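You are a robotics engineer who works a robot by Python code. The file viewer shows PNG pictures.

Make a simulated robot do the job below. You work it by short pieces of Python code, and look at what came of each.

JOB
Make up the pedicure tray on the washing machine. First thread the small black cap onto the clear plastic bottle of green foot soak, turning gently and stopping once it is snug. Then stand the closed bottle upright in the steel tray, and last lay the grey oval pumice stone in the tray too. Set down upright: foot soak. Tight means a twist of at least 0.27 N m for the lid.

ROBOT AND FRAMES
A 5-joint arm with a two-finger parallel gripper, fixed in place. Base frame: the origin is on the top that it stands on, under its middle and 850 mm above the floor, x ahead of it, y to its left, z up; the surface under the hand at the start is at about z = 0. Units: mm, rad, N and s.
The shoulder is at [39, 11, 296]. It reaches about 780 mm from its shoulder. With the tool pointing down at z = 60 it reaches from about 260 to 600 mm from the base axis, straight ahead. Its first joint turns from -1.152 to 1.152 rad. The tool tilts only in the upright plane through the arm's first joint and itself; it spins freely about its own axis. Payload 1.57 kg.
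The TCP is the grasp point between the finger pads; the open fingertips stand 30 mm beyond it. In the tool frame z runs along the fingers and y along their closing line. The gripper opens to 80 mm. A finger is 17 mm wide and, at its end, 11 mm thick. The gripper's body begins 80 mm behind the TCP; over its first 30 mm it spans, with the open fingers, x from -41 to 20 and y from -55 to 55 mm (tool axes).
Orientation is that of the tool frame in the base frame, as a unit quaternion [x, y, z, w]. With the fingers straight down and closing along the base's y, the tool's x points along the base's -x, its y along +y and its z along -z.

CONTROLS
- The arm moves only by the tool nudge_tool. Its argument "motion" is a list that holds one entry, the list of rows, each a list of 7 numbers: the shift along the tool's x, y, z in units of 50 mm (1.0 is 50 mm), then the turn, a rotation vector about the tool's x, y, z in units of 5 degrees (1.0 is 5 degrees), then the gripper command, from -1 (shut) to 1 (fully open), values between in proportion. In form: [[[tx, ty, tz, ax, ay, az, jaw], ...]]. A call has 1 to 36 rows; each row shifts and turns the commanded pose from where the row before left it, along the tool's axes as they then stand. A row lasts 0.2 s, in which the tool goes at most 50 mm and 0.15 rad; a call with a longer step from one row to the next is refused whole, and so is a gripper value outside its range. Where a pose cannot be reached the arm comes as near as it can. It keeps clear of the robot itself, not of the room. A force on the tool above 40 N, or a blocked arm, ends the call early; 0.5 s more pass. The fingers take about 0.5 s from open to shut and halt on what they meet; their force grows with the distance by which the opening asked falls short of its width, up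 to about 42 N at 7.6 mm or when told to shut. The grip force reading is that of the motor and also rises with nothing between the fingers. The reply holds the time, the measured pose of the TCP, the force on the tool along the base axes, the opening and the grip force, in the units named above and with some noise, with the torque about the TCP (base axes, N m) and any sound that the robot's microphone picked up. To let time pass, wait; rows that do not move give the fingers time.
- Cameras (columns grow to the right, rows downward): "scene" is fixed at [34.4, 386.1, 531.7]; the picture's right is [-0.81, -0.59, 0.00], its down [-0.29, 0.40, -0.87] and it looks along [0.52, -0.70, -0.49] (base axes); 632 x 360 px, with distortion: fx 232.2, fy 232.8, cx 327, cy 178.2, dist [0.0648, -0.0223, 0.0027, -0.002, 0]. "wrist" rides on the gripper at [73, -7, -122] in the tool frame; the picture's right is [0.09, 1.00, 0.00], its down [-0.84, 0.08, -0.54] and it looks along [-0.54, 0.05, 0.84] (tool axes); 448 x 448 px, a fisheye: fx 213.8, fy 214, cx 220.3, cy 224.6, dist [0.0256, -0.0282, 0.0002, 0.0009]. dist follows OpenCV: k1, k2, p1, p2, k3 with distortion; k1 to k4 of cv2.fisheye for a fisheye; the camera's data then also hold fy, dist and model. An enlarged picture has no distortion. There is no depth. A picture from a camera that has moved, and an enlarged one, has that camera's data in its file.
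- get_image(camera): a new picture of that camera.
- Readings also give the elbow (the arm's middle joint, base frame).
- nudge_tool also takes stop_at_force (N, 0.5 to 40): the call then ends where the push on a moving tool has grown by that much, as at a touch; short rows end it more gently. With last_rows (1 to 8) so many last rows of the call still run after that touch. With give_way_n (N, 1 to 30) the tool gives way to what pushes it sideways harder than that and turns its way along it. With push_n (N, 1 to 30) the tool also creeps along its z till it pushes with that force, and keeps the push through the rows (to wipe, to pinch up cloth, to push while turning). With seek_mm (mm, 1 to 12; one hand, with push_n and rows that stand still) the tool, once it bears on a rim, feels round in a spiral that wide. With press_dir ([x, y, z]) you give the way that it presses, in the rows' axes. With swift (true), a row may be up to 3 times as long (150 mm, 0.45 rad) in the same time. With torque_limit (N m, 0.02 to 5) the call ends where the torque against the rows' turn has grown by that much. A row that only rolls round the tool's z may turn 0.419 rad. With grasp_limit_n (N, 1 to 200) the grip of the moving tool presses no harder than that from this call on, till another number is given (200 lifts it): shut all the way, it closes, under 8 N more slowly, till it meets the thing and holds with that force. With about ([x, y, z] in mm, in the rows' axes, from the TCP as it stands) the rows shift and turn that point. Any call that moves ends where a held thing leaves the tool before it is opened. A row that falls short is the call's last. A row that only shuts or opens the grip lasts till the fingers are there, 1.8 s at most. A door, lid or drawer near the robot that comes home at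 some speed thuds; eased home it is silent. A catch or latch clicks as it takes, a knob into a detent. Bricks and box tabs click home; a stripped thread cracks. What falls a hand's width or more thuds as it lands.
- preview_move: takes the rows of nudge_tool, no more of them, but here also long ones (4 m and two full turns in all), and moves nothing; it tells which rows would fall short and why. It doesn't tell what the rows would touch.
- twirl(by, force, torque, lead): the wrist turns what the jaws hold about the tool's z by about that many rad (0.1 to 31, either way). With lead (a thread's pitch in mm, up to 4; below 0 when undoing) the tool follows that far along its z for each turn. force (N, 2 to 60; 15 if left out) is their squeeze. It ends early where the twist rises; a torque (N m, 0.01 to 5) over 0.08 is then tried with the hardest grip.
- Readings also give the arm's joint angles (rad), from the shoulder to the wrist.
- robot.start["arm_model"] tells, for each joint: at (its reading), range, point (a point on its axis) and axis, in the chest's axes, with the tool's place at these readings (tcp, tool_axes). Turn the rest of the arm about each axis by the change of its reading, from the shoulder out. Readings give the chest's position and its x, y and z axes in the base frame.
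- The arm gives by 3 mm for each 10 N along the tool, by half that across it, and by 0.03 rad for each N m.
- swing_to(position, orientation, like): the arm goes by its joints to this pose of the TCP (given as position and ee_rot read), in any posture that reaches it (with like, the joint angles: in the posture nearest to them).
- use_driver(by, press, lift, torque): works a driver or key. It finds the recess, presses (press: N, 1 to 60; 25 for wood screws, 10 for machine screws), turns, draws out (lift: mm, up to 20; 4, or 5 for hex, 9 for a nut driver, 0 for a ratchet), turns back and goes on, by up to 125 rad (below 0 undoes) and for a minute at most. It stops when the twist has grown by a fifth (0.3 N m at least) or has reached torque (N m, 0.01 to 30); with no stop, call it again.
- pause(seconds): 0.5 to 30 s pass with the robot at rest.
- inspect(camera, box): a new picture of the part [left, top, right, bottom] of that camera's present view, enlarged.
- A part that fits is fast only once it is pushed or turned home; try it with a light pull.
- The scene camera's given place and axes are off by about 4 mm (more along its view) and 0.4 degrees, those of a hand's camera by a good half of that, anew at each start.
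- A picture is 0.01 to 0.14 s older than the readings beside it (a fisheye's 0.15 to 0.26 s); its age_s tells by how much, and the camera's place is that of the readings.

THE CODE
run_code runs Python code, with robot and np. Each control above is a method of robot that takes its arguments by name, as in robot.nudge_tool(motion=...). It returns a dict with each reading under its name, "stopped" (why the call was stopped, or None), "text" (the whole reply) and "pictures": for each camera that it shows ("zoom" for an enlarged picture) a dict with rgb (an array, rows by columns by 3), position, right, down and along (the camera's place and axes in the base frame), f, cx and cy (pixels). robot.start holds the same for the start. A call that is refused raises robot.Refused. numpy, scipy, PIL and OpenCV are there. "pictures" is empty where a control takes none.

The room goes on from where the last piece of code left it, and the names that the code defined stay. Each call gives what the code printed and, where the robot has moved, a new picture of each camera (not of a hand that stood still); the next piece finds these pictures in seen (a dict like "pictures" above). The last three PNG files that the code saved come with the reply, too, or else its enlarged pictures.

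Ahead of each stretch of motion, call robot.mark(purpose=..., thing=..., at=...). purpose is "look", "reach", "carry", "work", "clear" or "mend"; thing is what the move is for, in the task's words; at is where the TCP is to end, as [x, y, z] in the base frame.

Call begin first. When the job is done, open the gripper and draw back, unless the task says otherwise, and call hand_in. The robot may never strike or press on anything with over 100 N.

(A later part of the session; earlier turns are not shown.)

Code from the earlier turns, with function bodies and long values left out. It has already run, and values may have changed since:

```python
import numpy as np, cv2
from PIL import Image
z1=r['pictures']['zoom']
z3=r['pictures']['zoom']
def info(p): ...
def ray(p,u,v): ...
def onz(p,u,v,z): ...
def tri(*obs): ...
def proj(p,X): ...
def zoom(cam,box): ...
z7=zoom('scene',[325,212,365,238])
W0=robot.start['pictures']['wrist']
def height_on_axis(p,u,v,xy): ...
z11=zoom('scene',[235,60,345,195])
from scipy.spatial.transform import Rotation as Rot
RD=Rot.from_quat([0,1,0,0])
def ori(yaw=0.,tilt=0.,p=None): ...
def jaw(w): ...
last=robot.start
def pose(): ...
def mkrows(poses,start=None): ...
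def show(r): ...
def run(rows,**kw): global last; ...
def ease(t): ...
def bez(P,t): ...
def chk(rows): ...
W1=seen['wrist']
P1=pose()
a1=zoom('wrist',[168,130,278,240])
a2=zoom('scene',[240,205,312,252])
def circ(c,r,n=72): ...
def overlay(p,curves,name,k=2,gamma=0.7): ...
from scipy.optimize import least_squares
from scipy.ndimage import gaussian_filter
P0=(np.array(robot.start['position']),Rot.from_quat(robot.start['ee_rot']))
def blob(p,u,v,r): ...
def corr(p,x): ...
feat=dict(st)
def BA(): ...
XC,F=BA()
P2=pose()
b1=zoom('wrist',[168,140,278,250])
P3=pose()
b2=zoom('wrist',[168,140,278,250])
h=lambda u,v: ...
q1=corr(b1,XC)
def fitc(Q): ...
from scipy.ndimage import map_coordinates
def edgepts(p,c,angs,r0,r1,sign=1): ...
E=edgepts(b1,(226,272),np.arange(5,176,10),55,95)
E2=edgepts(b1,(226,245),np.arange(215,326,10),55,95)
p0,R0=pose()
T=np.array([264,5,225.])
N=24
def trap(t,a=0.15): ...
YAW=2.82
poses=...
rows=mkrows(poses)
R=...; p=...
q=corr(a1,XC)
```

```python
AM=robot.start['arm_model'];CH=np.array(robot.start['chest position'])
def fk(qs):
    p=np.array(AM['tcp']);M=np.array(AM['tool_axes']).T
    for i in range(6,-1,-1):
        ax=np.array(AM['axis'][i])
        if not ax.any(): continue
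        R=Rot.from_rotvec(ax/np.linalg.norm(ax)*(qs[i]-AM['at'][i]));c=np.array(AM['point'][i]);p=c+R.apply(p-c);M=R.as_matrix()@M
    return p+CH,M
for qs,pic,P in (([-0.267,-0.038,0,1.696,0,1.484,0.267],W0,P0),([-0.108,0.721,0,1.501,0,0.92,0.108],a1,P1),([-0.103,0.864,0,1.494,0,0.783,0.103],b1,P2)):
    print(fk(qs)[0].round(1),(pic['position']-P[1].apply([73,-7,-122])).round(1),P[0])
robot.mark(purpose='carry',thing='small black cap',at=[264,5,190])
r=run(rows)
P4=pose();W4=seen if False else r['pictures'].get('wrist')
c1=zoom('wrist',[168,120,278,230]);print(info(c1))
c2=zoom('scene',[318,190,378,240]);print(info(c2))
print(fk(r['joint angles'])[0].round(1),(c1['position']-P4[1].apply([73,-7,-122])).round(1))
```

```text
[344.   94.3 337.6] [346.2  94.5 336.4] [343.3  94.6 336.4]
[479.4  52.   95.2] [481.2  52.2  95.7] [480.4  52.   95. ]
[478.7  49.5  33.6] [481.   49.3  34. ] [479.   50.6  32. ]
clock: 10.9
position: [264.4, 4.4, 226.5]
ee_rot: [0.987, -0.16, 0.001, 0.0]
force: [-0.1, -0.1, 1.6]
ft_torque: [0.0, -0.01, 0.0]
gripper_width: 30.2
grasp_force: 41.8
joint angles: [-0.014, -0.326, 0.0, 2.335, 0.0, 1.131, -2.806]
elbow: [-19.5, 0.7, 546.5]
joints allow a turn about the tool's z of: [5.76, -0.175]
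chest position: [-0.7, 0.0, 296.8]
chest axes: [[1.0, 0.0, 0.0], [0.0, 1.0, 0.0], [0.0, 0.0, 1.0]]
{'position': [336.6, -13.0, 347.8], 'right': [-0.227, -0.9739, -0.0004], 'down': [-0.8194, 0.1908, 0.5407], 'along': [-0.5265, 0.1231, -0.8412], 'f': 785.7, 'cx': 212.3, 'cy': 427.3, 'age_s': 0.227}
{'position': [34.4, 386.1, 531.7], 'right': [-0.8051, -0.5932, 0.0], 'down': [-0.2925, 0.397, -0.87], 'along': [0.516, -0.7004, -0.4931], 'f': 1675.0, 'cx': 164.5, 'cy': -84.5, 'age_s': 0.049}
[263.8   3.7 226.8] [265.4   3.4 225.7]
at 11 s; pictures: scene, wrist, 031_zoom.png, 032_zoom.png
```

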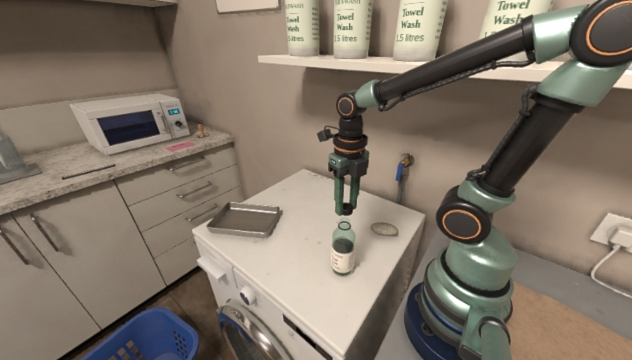

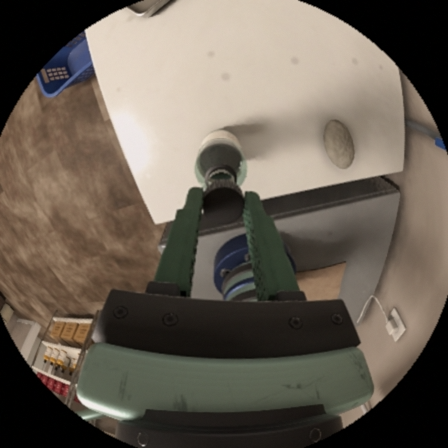

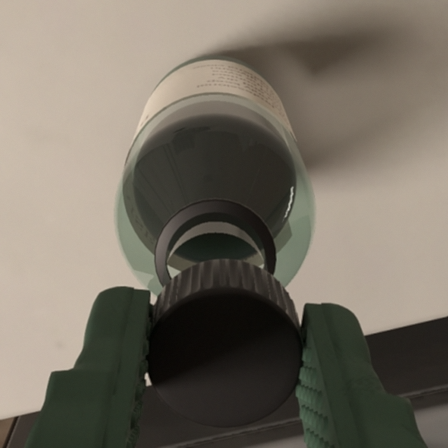

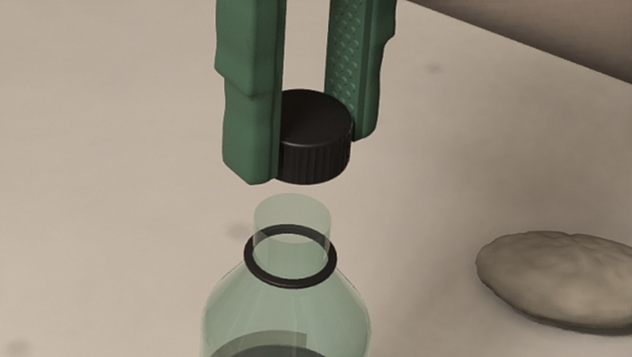

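```python
W4=seen['wrist'];S4=seen['scene']
MC=np.stack([P1[1].inv().apply(a1[k]) for k in('right','down','along')],1)*0.5+0.5*np.stack([P0[1].inv().apply(W0[k]) for k in('right','down','along')],1)
def campose(pic):
    M=np.stack([pic[k] for k in('right','down','along')],1);R=Rot.from_matrix(M@np.linalg.inv(MC))
    return np.array(pic['position'])-R.apply([73,-7,-122]),R
c3=zoom('scene',[326,203,368,233])
c4=zoom('wrist',[310,110,370,180])
c5=zoom('wrist',[190,40,310,95])
for n in 'BCD': print(n,proj(corr(c5,XC),F[n]))
overlay(corr(c1,XC),[circ(F['ring'],16),circ([*F['ring'][:2],0],29)],'o1.png')
overlay(corr(c3,XC),[circ(F['ring'],16)],'o2.png')
overlay(corr(c5,XC),[np.array([F[n] for n in 'BCD'])],'o3.png',gamma=1.5)
```

```text
B [[ 88.16267618 212.49412742]]
C [[131.94524768 321.26804788]]
D [[371.0477505  225.62004035]]
at 11 s; pictures: o1.png, o2.png, o3.png
```

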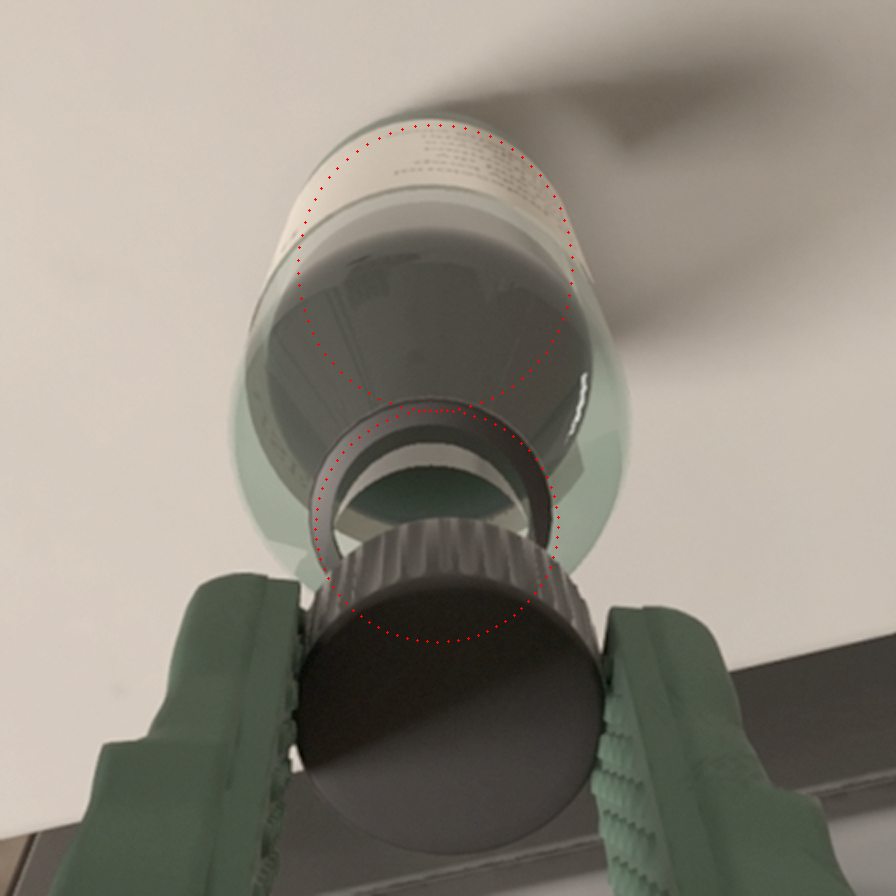

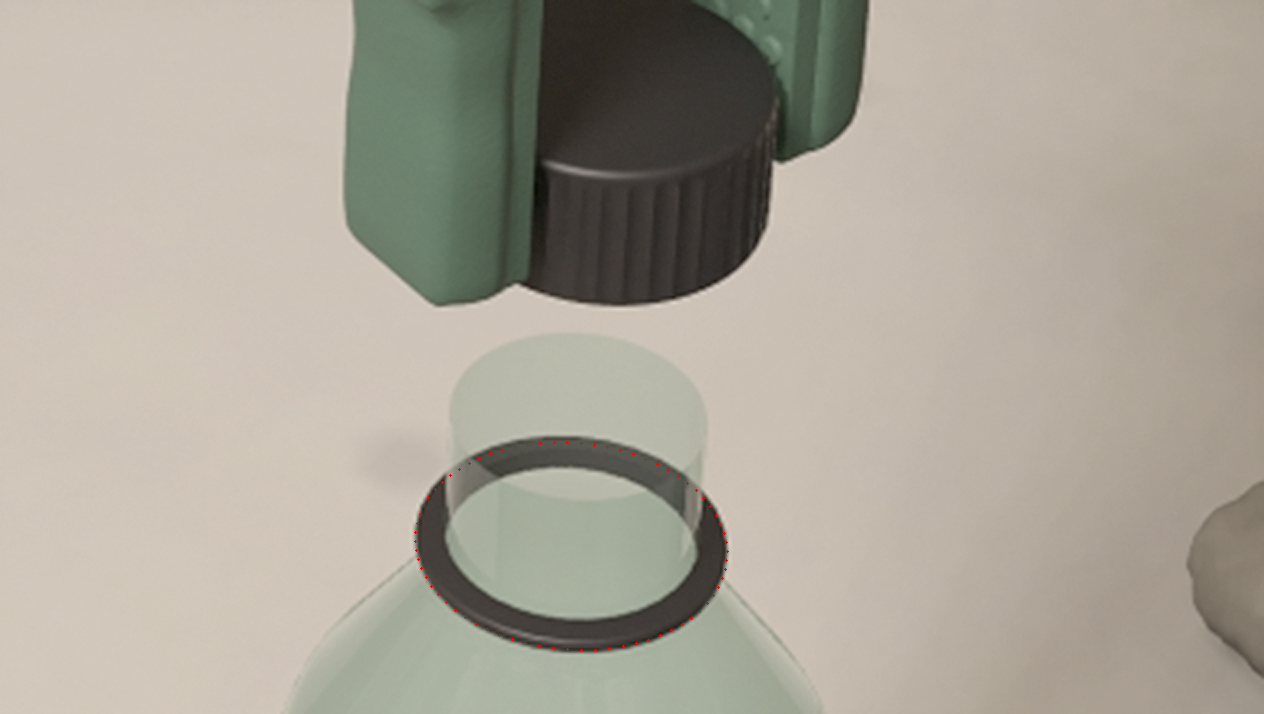

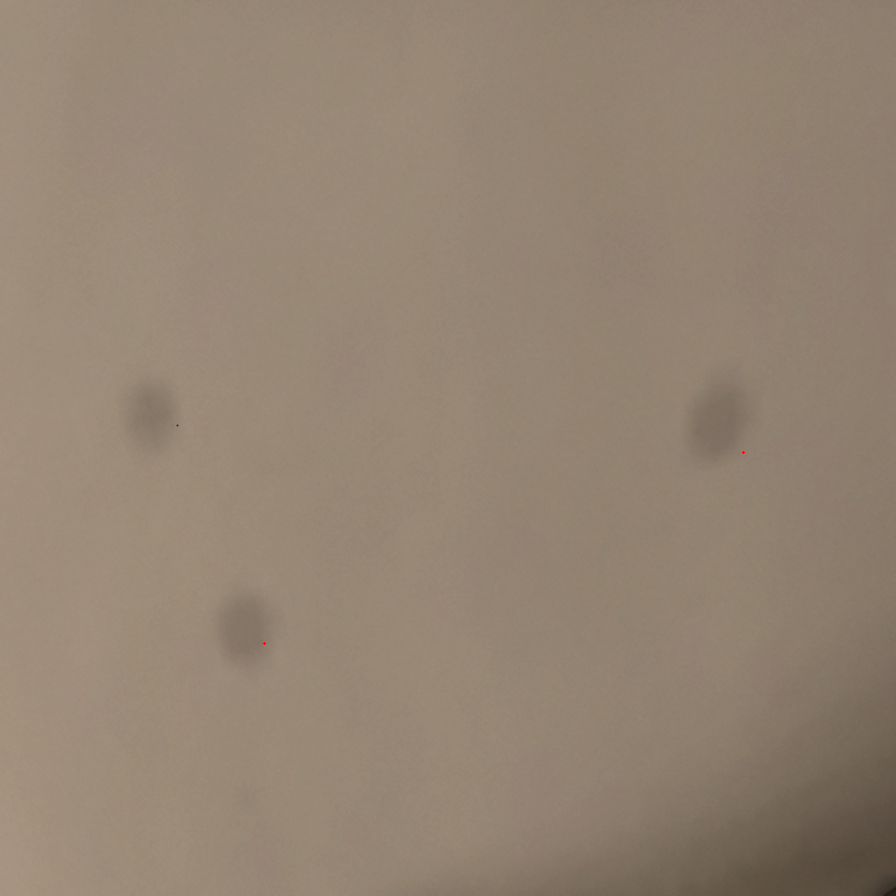

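```python
feat['B'].append((c5,*blob(c5,75,207,26)));feat['C'].append((c5,*blob(c5,122,314,26)));feat['D'].append((c5,*blob(c5,358,211,28)))
feat.pop('ring')
tipobs=[(a1,campose(a1),1,-1,51,98.5,243.5),(a1,campose(a1),1,1,51,355.5,265.5),(a1,campose(a1),-1,1,51,341.5,337.5),
 (a2,campose(a1),1,-1,51,358,139.5),(a2,campose(a1),-1,-1,51,330.5,123),(a2,campose(a1),1,1,51,255.5,213.5),(z11,campose(W0),1,-1,80,361.5,284),(z11,campose(W0),1,1,80,285,325),
 (c3,campose(c1),-1,-1,30.8,*h(529,279)),(c3,campose(c1),-1,1,30.8,*h(782,162))]
def ell_edges(p,C,keep,w=7,sign=1):
    g=gaussian_filter(p['rgb'].astype(float).mean(2),0.8);U=proj(p,C);c=U.mean(0);out=[]
    for u in U[:-1]:
        d=(u-c)/np.linalg.norm(u-c);a=np.degrees(np.arctan2(d[1],d[0]))%360
        if not keep(a): continue
        s=np.arange(-w,w,.25);pts=u+s[:,None]*d
        k=np.argmax(sign*np.gradient(map_coordinates(g,[pts[:,1],pts[:,0]],order=3)));out.append(pts[k])
    return out
ringobs=[(c1,ell_edges(corr(c1,XC),circ(F['ring']+[1,.3,0],16.2,37),lambda a:a>165 or a<10)),
         (z7,ell_edges(corr(z7,XC),circ(F['ring'],16.3,25),lambda a:True)),
         (z3,ell_edges(corr(z3,XC),circ(F['ring'],16.2,37),lambda a:100<a<260,w=5))]
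pc,Rc=campose(c1);cp=pc+[-1,0,-19]
captop=[(c1,edgepts(c1,(226,355),np.arange(40,141,10),60,85)),(b1,E),(c3,[h(560,172),h(620,179),h(680,174),h(730,156),h(765,125),h(777,95),h(765,52),h(735,22)])]
capbot=[(c1,edgepts(c1,(224,328),[255,260,265,270,275,280,285,290,320,325],60,80)),(c3,edgepts(c3,(311,100),np.arange(15,135,12),45,85))]
def BA2():
    names=list(feat)
    x0=np.r_[XC[:14],264,5,148,15,0,0,19,15.6,14.5,np.concatenate([F[n] for n in names])]
    def res(x,det=False):
        r=[x[:3]/2,x[3:6]/3.5,x[6:9]/[3,3,5],x[9:12]/6,[x[12]/1.5,x[13]/1.5]];cache={}
        def cq(p):
            if id(p) not in cache: cache[id(p)]=corr(p,x)
            return cache[id(p)]
        def e(p,X,u,v,s):
            o,d=ray(cq(p),u,v);w=X-o;w=w-d*(w@d);return w/s
        for i,n in enumerate(names):
            X=x[23+3*i:26+3*i]
            for p,u,v in feat[n]: r.append(e(p,X,u,v,(0.3+np.linalg.norm(X-p['position'])*0.001)*(1.3 if len(n)==1 else 1)))
            r.append([(X[2]-(x[22] if n=='cap' else 0)-x[12])/0.3])
        for p,(pp,RR),sx,sy,w,u,v in tipobs: r.append(e(p,pp+RR.apply([8.3*sx,(w/2+x[13])*sy,30]),u,v,0.5))
        Cc=circ(x[14:17],x[17],721)
        for p,pts in ringobs:
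            rr=[]
            for u,v in pts:
                o,d=ray(cq(p),u,v);rr.append((np.linalg.norm(np.cross(Cc-o,d),axis=1).min()-1.1)/0.5)
            r.append(rr)
            if det: print('ring',np.round(rr,1))
        for obs,dz,dr in ((captop,0,0),(capbot,x[22],0)):
            for p,pts in obs:
                pp,RR=campose(b1) if p is b1 else (pc,Rc)
                c=pp+RR.apply(x[18:21]+[0,0,dz]);rr=[(np.linalg.norm(onz(cq(p),u,v,c[2])-c)-x[21])/0.5 for u,v in pts];r.append(rr)
                if det: print('cap',np.round(rr,1))
        pp,RR=campose(b1);r.append((pp+RR.apply(x[18:21])-x[23+3*names.index('cap'):26+3*names.index('cap')])/0.5)
        return np.concatenate(r)
    s=least_squares(res,x0,loss='soft_l1');x=s.x;res(x,True)
    print('cost',s.cost,len(s.fun),x[:14].round(2),'\nring',x[14:18].round(2),'cap in tool',x[18:23].round(2))
    return x,{n:x[23+3*i:26+3*i] for i,n in enumerate(names)}
X2,F2=BA2();print(F2)
print('cap top now',pc+Rc.apply(X2[18:21]),'tcp',pc)
```

```text
ring [-0.2 -0.3 -0.3 -0.4  0.4 -1.6 -0.1 -0.3 -0.5  0.6  0.7  0.6  0.6  0.1
  0.  -0.  -0.1 -0.1 -0.2 -0.3]
ring [0.3 0.3 0.2 0.2 0.2 0.3 0.2 0.1 0.1 0.  0.1 0.2 0.1 0.1 0.1 0.1 0.2 0.1
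 0.3 0.1 0.3 0.1 0.3 0.2]
ring [-0.1 -0.2 -0.1 -0.4 -0.4 -0.4 -0.5 -0.4 -0.3 -0.3 -0.1 -0.1 -0.2  0.
 -0.1 -0. ]
cap [-0.5  4.8  2.6  1.7  1.6  2.5  4.6  0.3  0.4 -2.8 -1.2]
cap [-0.1 -0.3 -0.6 -0.6 -0.7 -0.8 -0.8 -0.7 -0.7 -0.6 -0.6 -0.5 -0.4 -0.3
 -0.   0.2  0.3  0.7]
cap [ 0.6 -0.  -0.1 -0.1 -0.1  0.3  0.8  1.3]
cap [ 0.2 -2.1 -0.3  0.  -0.6  0.1 -2.4  0.7  0.4  0.4]
cap [-0.1 -0.3 -0.1 -0.1 -0.  -0.   0.2  0.3  0.3  0.3]
cost 51.070204681771884 220 [ -2.25  -1.05   0.52  -0.8   -3.04   5.11  -5.21  -1.06   2.7    2.27
   1.11 -10.19   0.83   0.82] 
ring [265.51   6.01 150.67  14.78] cap in tool [-0.69  0.06 18.17 15.49 15.13]
{'A': array([535.09099196,  83.99264791,   0.80139531]), 'B': array([416.46166768, -19.56843885,   0.86378157]), 'C': array([374.17622576, -30.83216175,   0.87616933]), 'D': array([ 382.34685674, -143.49043592,    0.87207092]), 'cap': array([480.96081017,  49.40885872,  15.88106471])}
cap top now [264.86353952   3.72661394 207.43313309] tcp [265.48304077   3.53616774 225.60780194]
at 11 s; pictures: none, as the robot has not moved
```

```python
def rel(d,N,w=0,roll=0.):
    p0,R0=pose()
    return mkrows([(p0+np.array(d)*ease(i/N),R0*Rot.from_rotvec([0,0,roll*ease(i/N)]),w) for i in range(1,N+1)])
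robot.mark(purpose='carry',thing='small black cap',at=[264.5,6,190])
r=run(rel([0.6,2.2,-21],4))
d1=zoom('wrist',[168,120,278,230]);d2=zoom('scene',[326,207,368,237])
pd,Rd=campose(d1);cc=pd+Rd.apply(X2[18:21]);print(pd,cc,fk(r['joint angles'])[0])
cv=[circ(X2[14:17],15.9,50),circ(cc,15.5,50),circ(cc-[0,0,15.1],15.5,50),circ([*X2[14:16],167.5],13,30)]
overlay(corr(d1,X2),cv,'o1.png');overlay(corr(d2,X2),cv,'o2.png')
```

```text
clock: 12.0
position: [264.5, 6.4, 203.9]
ee_rot: [0.987, -0.161, 0.0, -0.001]
force: [-0.5, 1.0, -0.4]
ft_torque: [-0.02, -0.02, -0.02]
gripper_width: 30.2
grasp_force: 42.1
joint angles: [-0.021, -0.283, 0.0, 2.375, 0.0, 1.047, -2.796]
elbow: [-12.2, 2.4, 550.3]
joints allow a turn about the tool's z of: [5.76, -0.175]
chest position: [-0.7, 0.0, 296.8]
chest axes: [[1.0, 0.0, 0.0], [0.0, 1.0, 0.0], [0.0, 0.0, 1.0]]
[265.57318261   5.13896607 204.69943694] [264.93123855   5.3329938  186.52558483] [264.98855079   5.59083889 205.91533269]
at 12 s; pictures: scene, wrist, o1.png, o2.png
```

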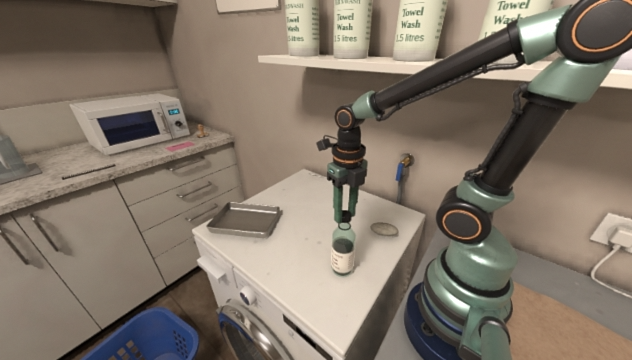

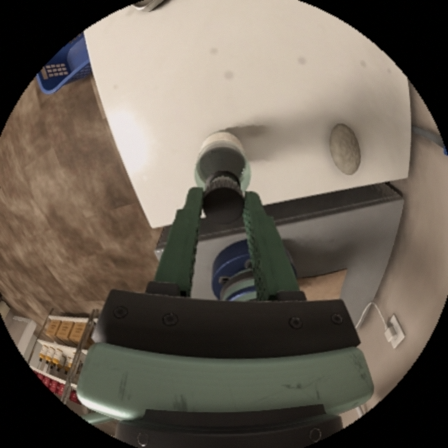

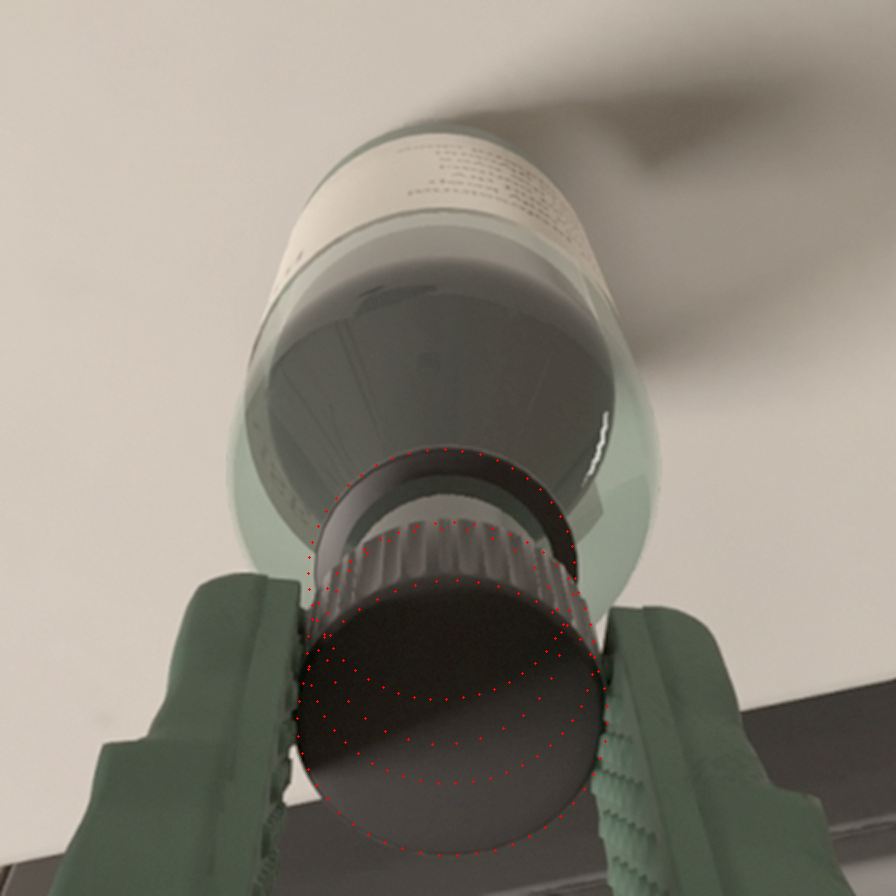

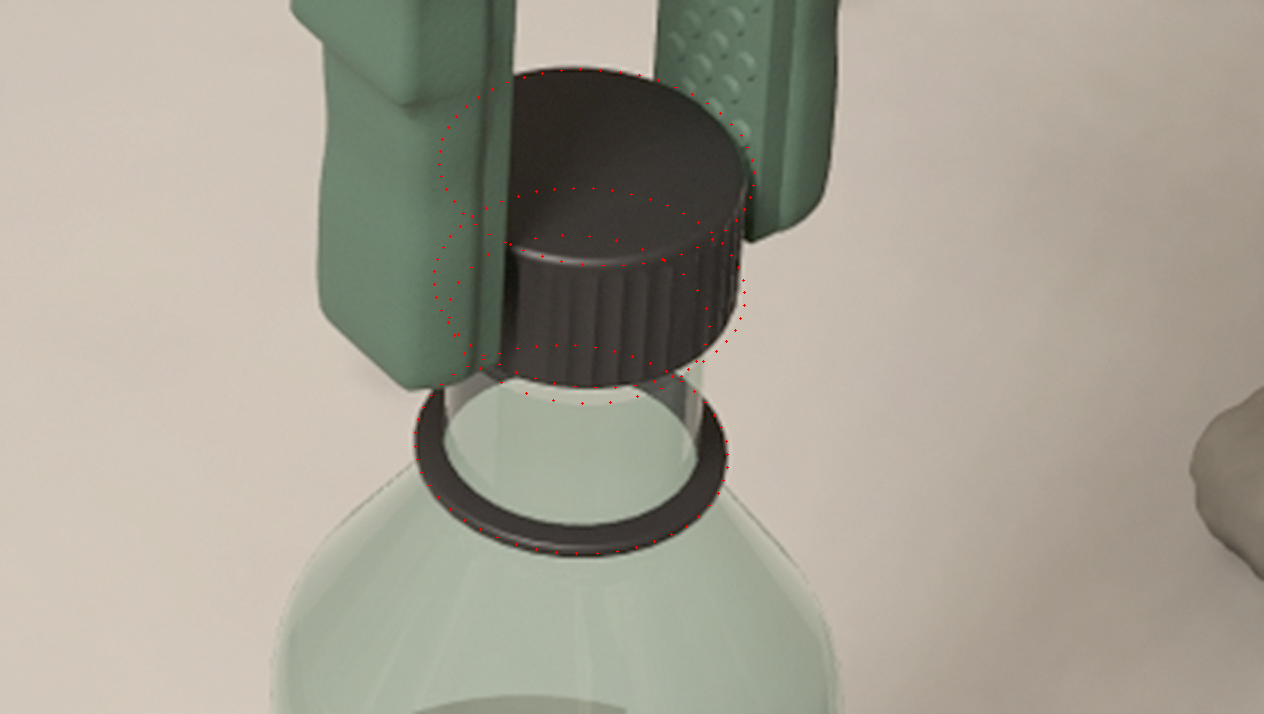

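```python
p0,R0=pose()
poses=[(p0+[0.3,0.2,-2.0*i],R0,0) for i in range(1,10)]
r=run(mkrows(poses),stop_at_force=4)
def look():
    global d1,d2,pd,Rd
    d1=zoom('wrist',[168,120,278,230]);d2=zoom('scene',[305,205,385,280]);d3=zoom('scene',[326,207,368,237])
    pd,Rd=campose(d1);cc=pd+Rd.apply(X2[18:21]);print('camTCP',pd.round(1),'cap',cc.round(1),'fk',fk(last['joint angles'])[0].round(1))
look()
```

```text
clock: 13.4
position: [265.4, 5.5, 201.2]
ee_rot: [0.987, -0.161, 0.001, -0.001]
force: [-0.6, -0.4, 0.0]
ft_torque: [0.0, 0.0, 0.02]
gripper_width: 30.2
grasp_force: 42.1
joint angles: [-0.024, -0.271, 0.0, 2.381, 0.0, 1.03, -2.794]
elbow: [-6.8, -0.3, 550.5]
joints allow a turn about the tool's z of: [5.76, -0.175]
chest position: [-0.7, 0.0, 296.8]
chest axes: [[1.0, 0.0, 0.0], [0.0, 1.0, 0.0], [0.0, 0.0, 1.0]]
stopped in row 4: the force on the tool changed by as much as was asked; the commanded pose now lies on the row's line, as far along as the tool got
camTCP [266.4   5.8 200.9] cap [265.8   6.  182.7] fk [265.4   6.4 201.6]
at 13 s; pictures: scene, wrist, 042_zoom.png, 043_zoom.png, 044_zoom.png
```

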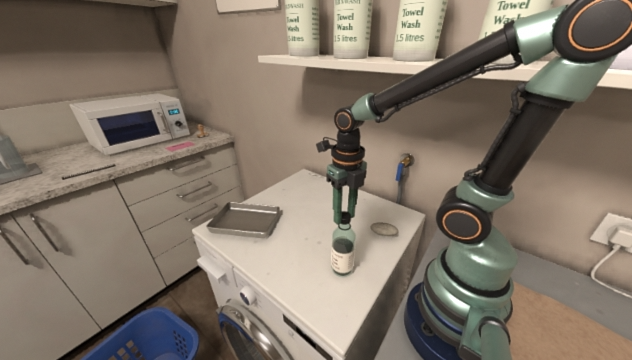

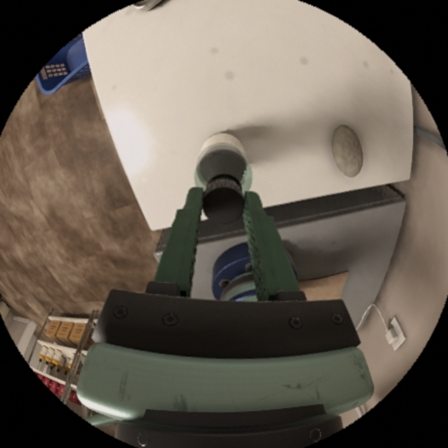

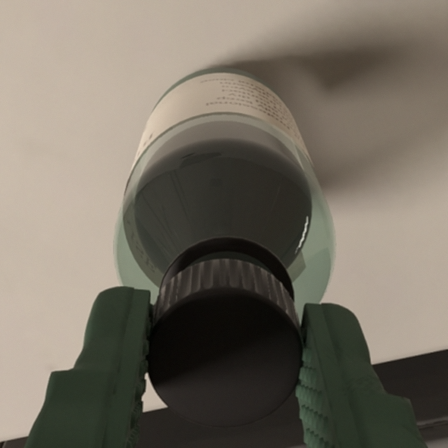

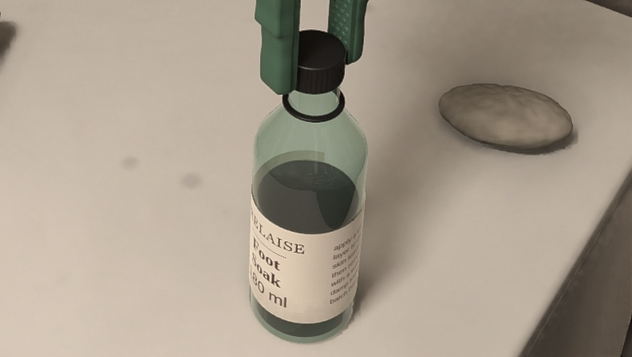

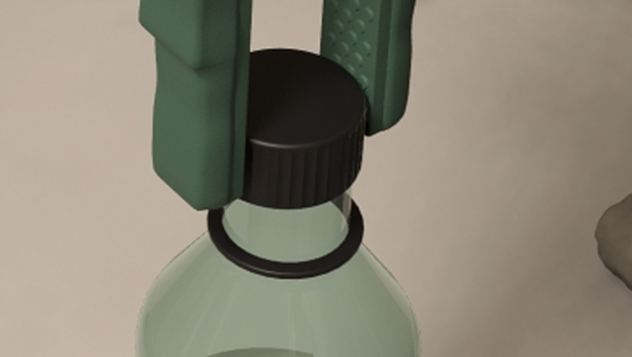

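```python
def offs():
    w=zoom('wrist',[186,150,262,226]);s=zoom('scene',[330,208,364,236])
    w=corr(w,X2);s=corr(s,X2);cc=pd+Rd.apply(X2[18:21])
    return w,s,cc
w,s,cc=offs()
cv=[circ(X2[14:17],15.9,50),circ(cc,15.5,50),circ(cc-[0,0,15.1],15.5,50)]
overlay(w,cv,'o1.png',gamma=.55);overlay(s,cv,'o2.png',gamma=.6)
```

```text
at 13 s; pictures: o1.png, o2.png
```

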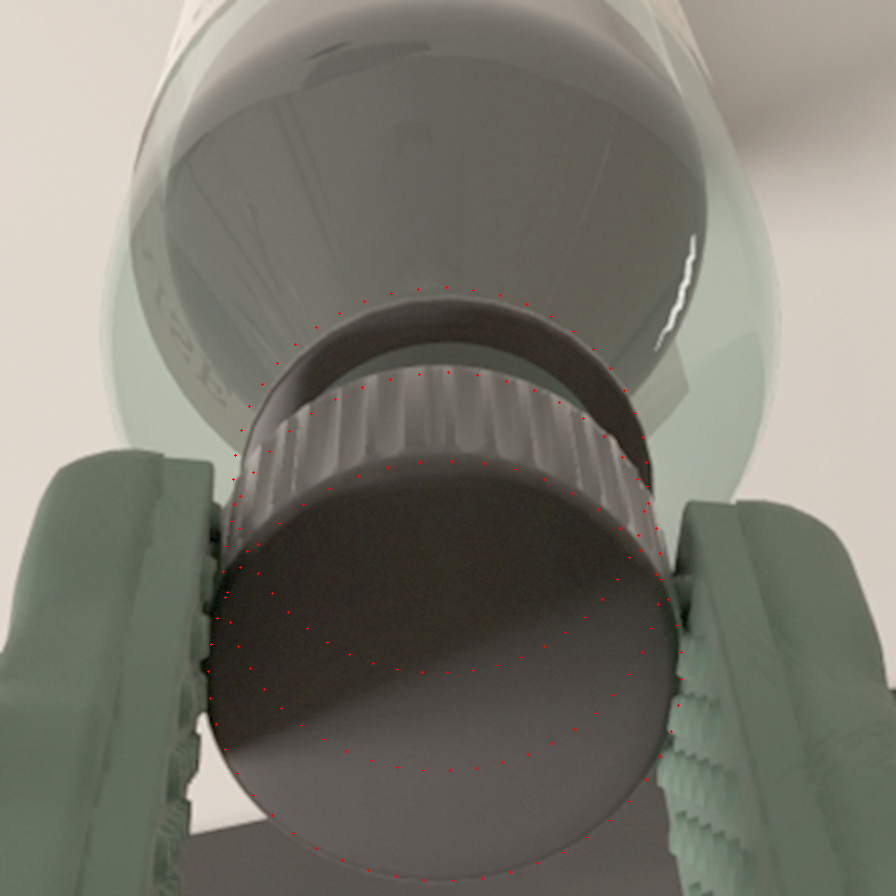

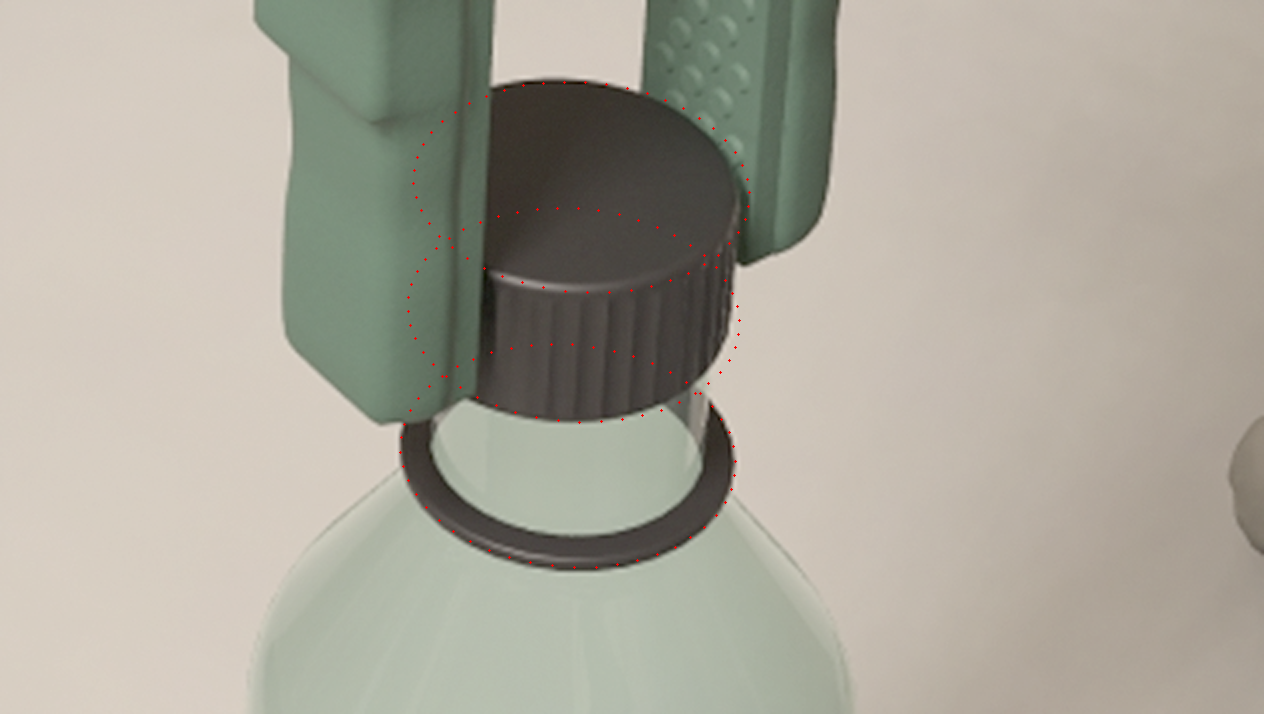

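```python
p0,R0=pose()
poses=[(p0+[-0.6,-0.05,0.4],R0,0),(p0+[-1.2,-0.1,0.4],R0,0)]+[(p0+[-1.2,-0.1,0.4-1.6*i],R0,0) for i in range(1,10)]
r=run(mkrows(poses),stop_at_force=4)
look()
w,s,cc=offs()
cv=[circ(X2[14:17],15.9,50),circ(cc,15.5,50),circ(cc-[0,0,15.1],15.5,50)]
overlay(w,cv,'o1.png',gamma=.55);overlay(s,cv,'o2.png',gamma=.6)
```

```text
clock: 15.8
position: [263.8, 5.5, 191.0]
ee_rot: [0.987, -0.161, 0.0, -0.001]
force: [0.0, -0.9, 1.0]
ft_torque: [-0.01, 0.04, -0.01]
gripper_width: 30.2
grasp_force: 41.9
joint angles: [-0.023, -0.258, 0.0, 2.405, 0.0, 0.993, -2.794]
elbow: [-3.3, -0.9, 551.3]
joints allow a turn about the tool's z of: [5.76, -0.175]
chest position: [-0.7, 0.0, 296.8]
chest axes: [[1.0, 0.0, 0.0], [0.0, 1.0, 0.0], [0.0, 0.0, 1.0]]
stopped in row 9: the force on the tool changed by as much as was asked; the commanded pose now lies on the row's line, as far along as the tool got
camTCP [264.3   6.6 190.8] cap [263.7   6.9 172.6] fk [263.6   6.1 192.2]
at 16 s; pictures: scene, wrist, o1.png, o2.png
```

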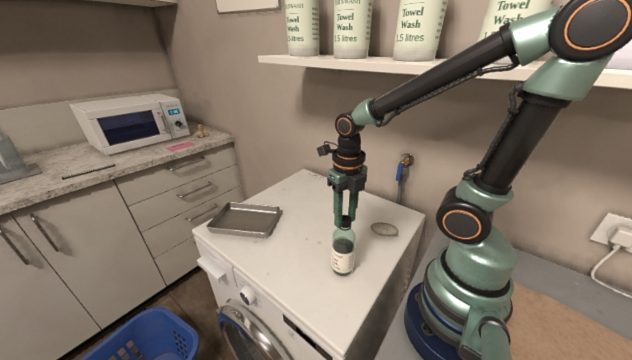

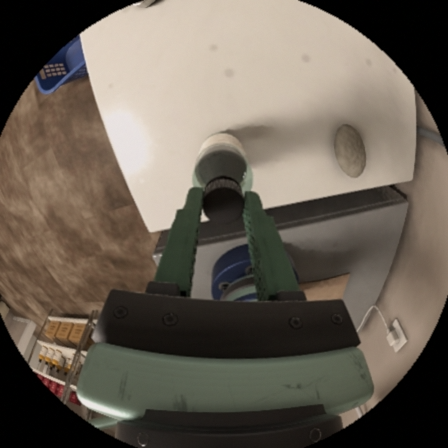

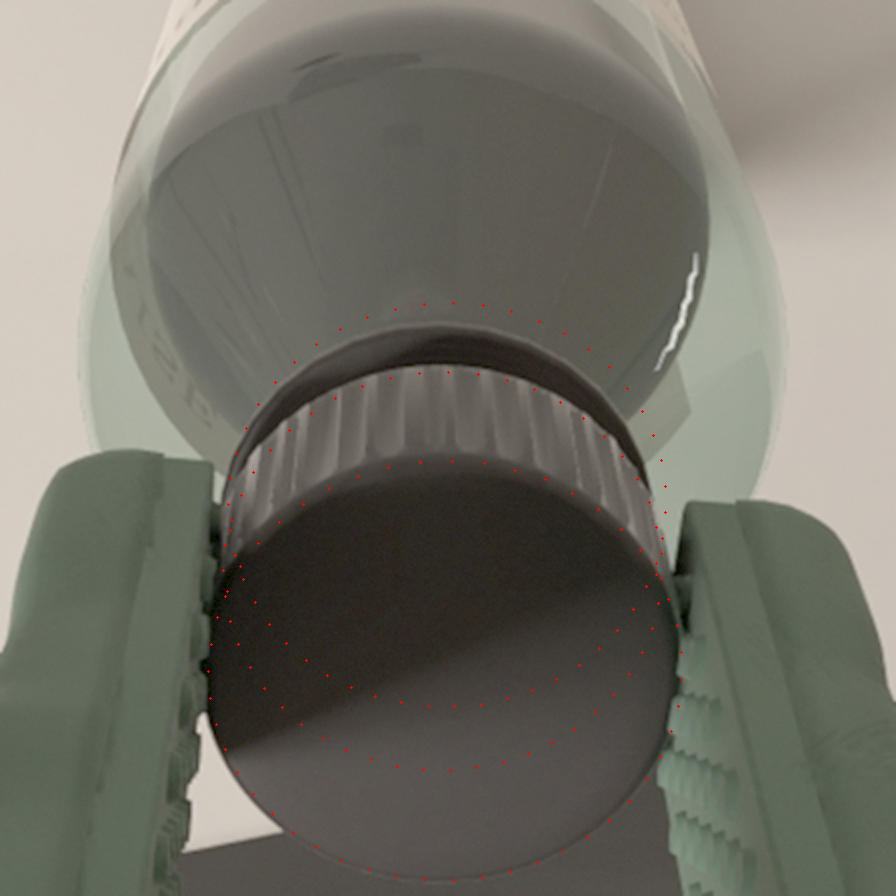

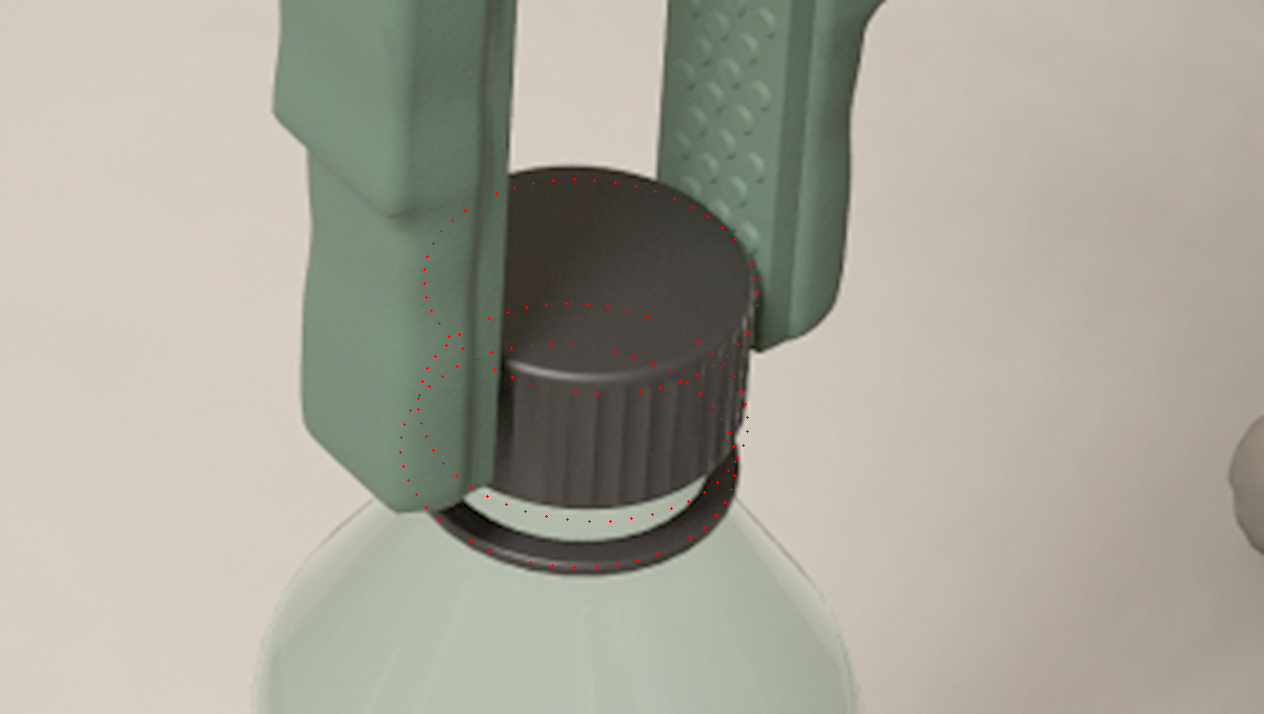

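```python
robot.mark(purpose='work',thing='small black cap',at=[264,6,187])
rows=[[0,0,0,0,0,0,-1]]*2+[[0,0,0,0,0,np.degrees(a)/5,-1] for a in [0.1]+[0.2]*25+[0.1]]
r=run(rows,push_n=15,torque_limit=0.15)
look()
```

```text
clock: 22.9
position: [265.6, 6.4, 189.1]
ee_rot: [0.928, 0.371, 0.0, 0.0]
force: [0.2, -2.6, 15.9]
ft_torque: [-0.2, 0.11, 0.12]
gripper_width: 30.2
grasp_force: 41.7
joint angles: [-0.024, -0.246, 0.0, 2.407, 0.0, 0.979, 2.402]
elbow: [-1.5, -0.2, 553.2]
joints allow a turn about the tool's z of: [0.524, -5.411]
chest position: [-0.7, 0.0, 296.8]
chest axes: [[1.0, 0.0, 0.0001], [0.0, 1.0, 0.0], [-0.0001, 0.0, 1.0]]
camTCP [266.2   5.  187.4] cap [265.7   4.5 169.2] fk [264.6   6.4 189. ]
at 23 s; pictures: scene, wrist, 056_zoom.png, 057_zoom.png, 058_zoom.png
```

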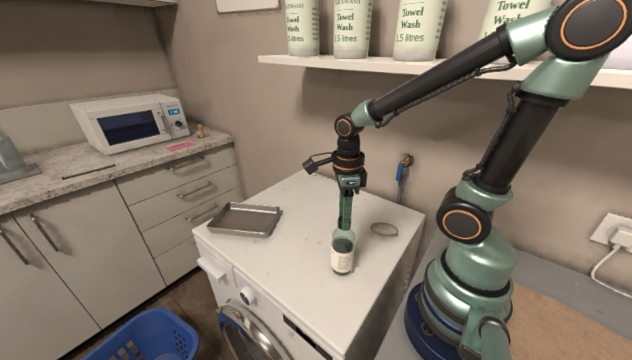

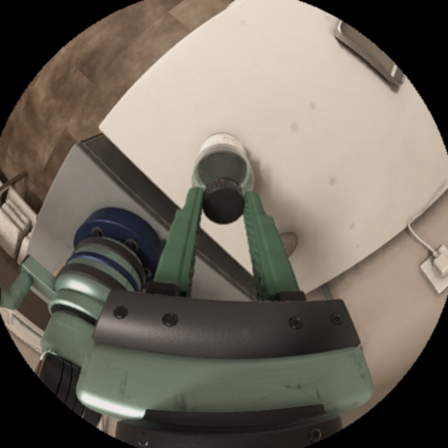

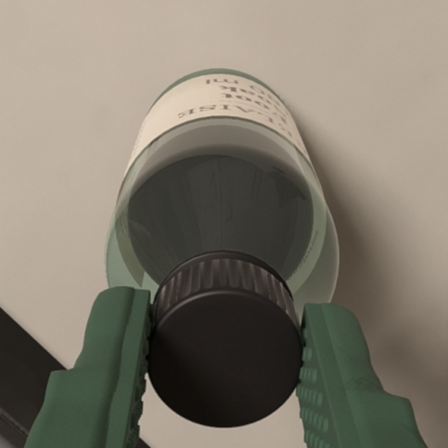

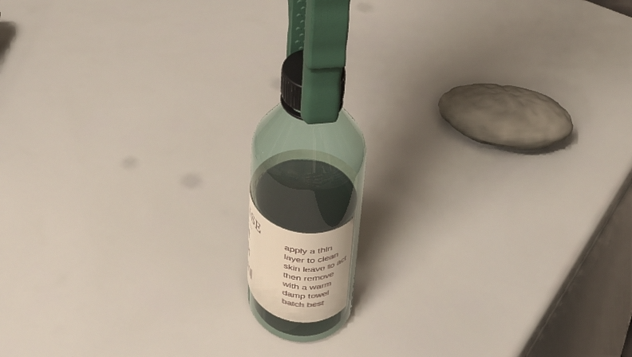

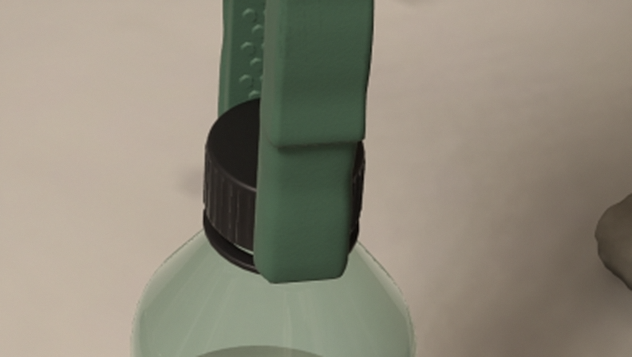

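```python
def still(n=4):
    global last
    T=[];Fo=[]
    for i in range(n):
        last=robot.pause(seconds=0.5);T.append(last['ft_torque']);Fo.append(last['force'])
    print(last['text']);print(np.array(T).tolist(),np.mean(T,0).round(3),np.mean(Fo,0).round(2))
still(2)
def unwrap(p,c,r=28.5,z0=12,z1=84):
    a=np.radians(np.arange(50,190,0.25));z=np.arange(z1,z0,-0.25)
    A,Z=np.meshgrid(a,z);X=np.stack([c[0]+r*np.cos(A),c[1]+r*np.sin(A),Z],-1).reshape(-1,3)
    U=proj(corr(p,X2),X).reshape(*A.shape,2).astype(np.float32)
    return cv2.remap(p['rgb'],U[...,0],U[...,1],cv2.INTER_CUBIC)
L1=zoom('scene',[322,243,364,279])
u0=unwrap(z1,X2[14:16]);u1=unwrap(L1,X2[14:16])
Image.fromarray(np.vstack([u0,u1])).resize((1120,1152)).save('o1.png')
overlay(corr(d2,X2),[circ([*X2[14:16],z],28.5,50) for z in (1,80,120)],'o2.png')
```

```text
clock: 23.9
position: [265.6, 6.4, 189.1]
ee_rot: [0.929, 0.371, 0.0, 0.0]
force: [0.3, -1.5, 15.0]
mean force: [0.67, -1.03, 15.33]
ft_torque: [-0.16, 0.17, 0.04]
gripper_width: 30.2
grasp_force: 42.3
joint angles: [-0.024, -0.246, 0.0, 2.407, 0.0, 0.979, 2.403]
elbow: [-1.5, -0.2, 553.2]
chest position: [-0.7, 0.0, 296.8]
chest axes: [[1.0, 0.0, 0.0001], [0.0, 1.0, 0.0], [-0.0001, 0.0, 1.0]]
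[[-0.17, 0.13, 0.11], [-0.16, 0.17, 0.04]] [-0.165  0.15   0.075] [ 0.4  -1.45 15.35]
at 24 s; pictures: scene, wrist, o1.png, o2.png
```

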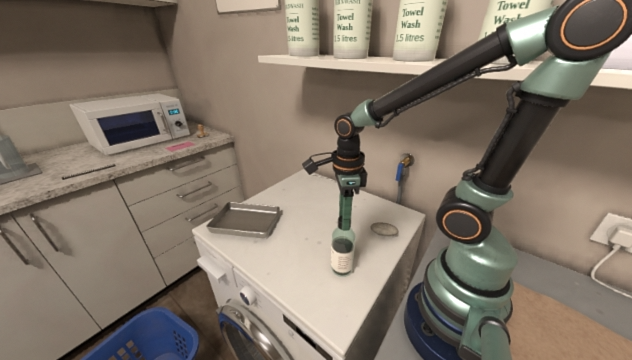

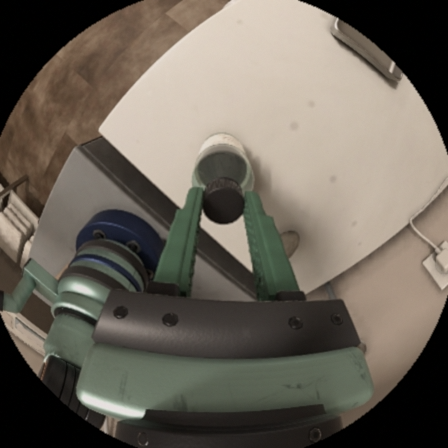

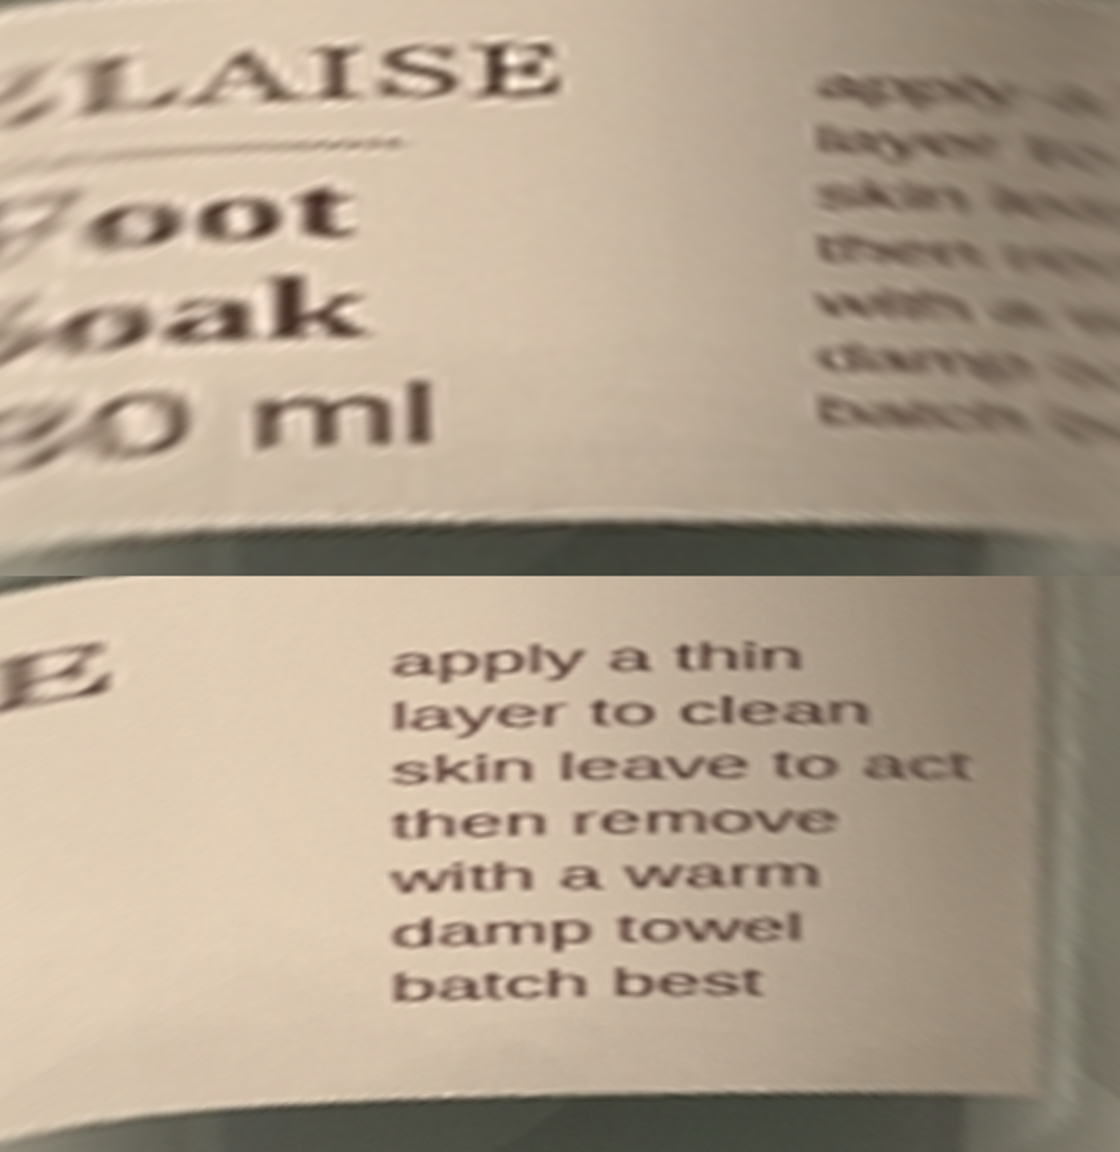

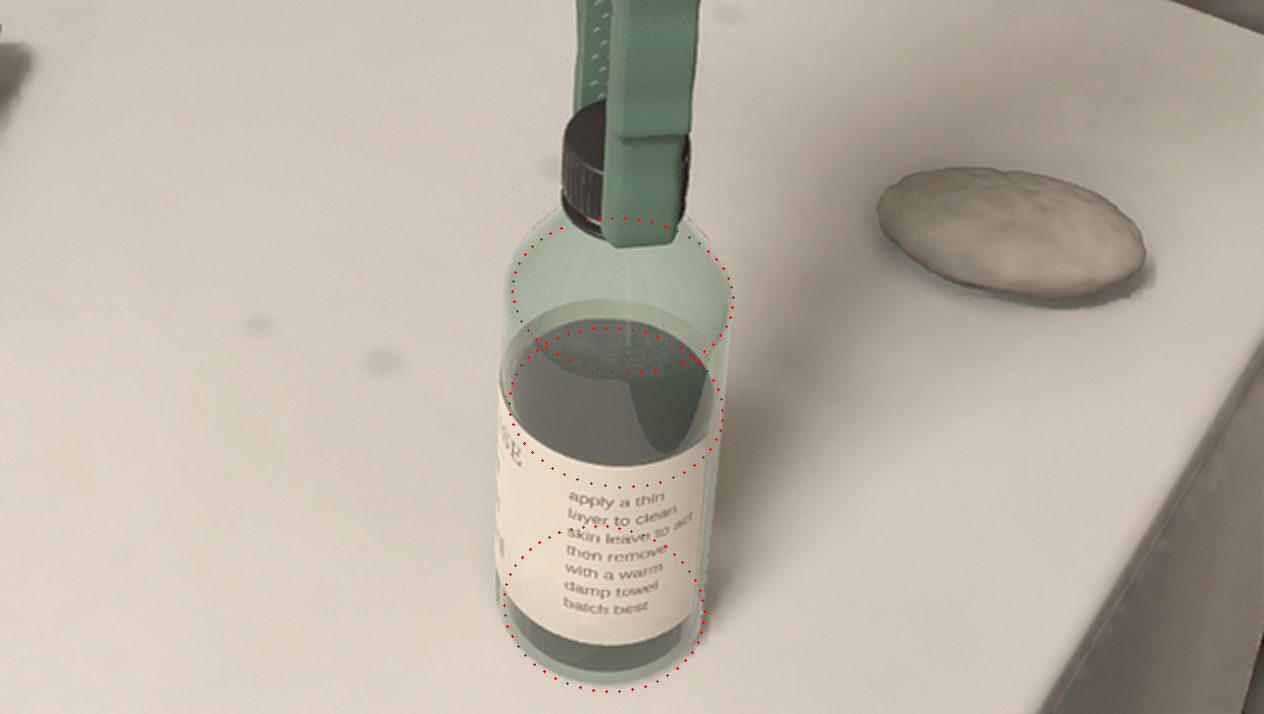

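```python
robot.mark(purpose='work',thing='small black cap',at=[265,6,188])
rows=[[0,0,1.5/50,0,0,0,-1]]*4+[[0,0,0,0,0,0,-1]]*2
r=run(rows)
```

```text
clock: 25.2
position: [266.8, 6.5, 187.8]
ee_rot: [0.929, 0.371, -0.001, 0.0]
force: [-3.6, -0.7, 30.0]
mean force: [-2.99, -1.45, 28.8]
ft_torque: [-0.06, 0.28, 0.03]
gripper_width: 30.2
grasp_force: 41.9
joint angles: [-0.024, -0.241, 0.0, 2.403, 0.0, 0.979, 2.405]
elbow: [1.8, 3.9, 551.7]
joints allow a turn about the tool's z of: [0.524, -5.411]
chest position: [-0.7, 0.0, 296.8]
chest axes: [[1.0, 0.0, 0.0002], [0.0, 1.0, 0.0], [-0.0002, 0.0, 1.0]]
at 25 s; pictures: scene, wrist
```

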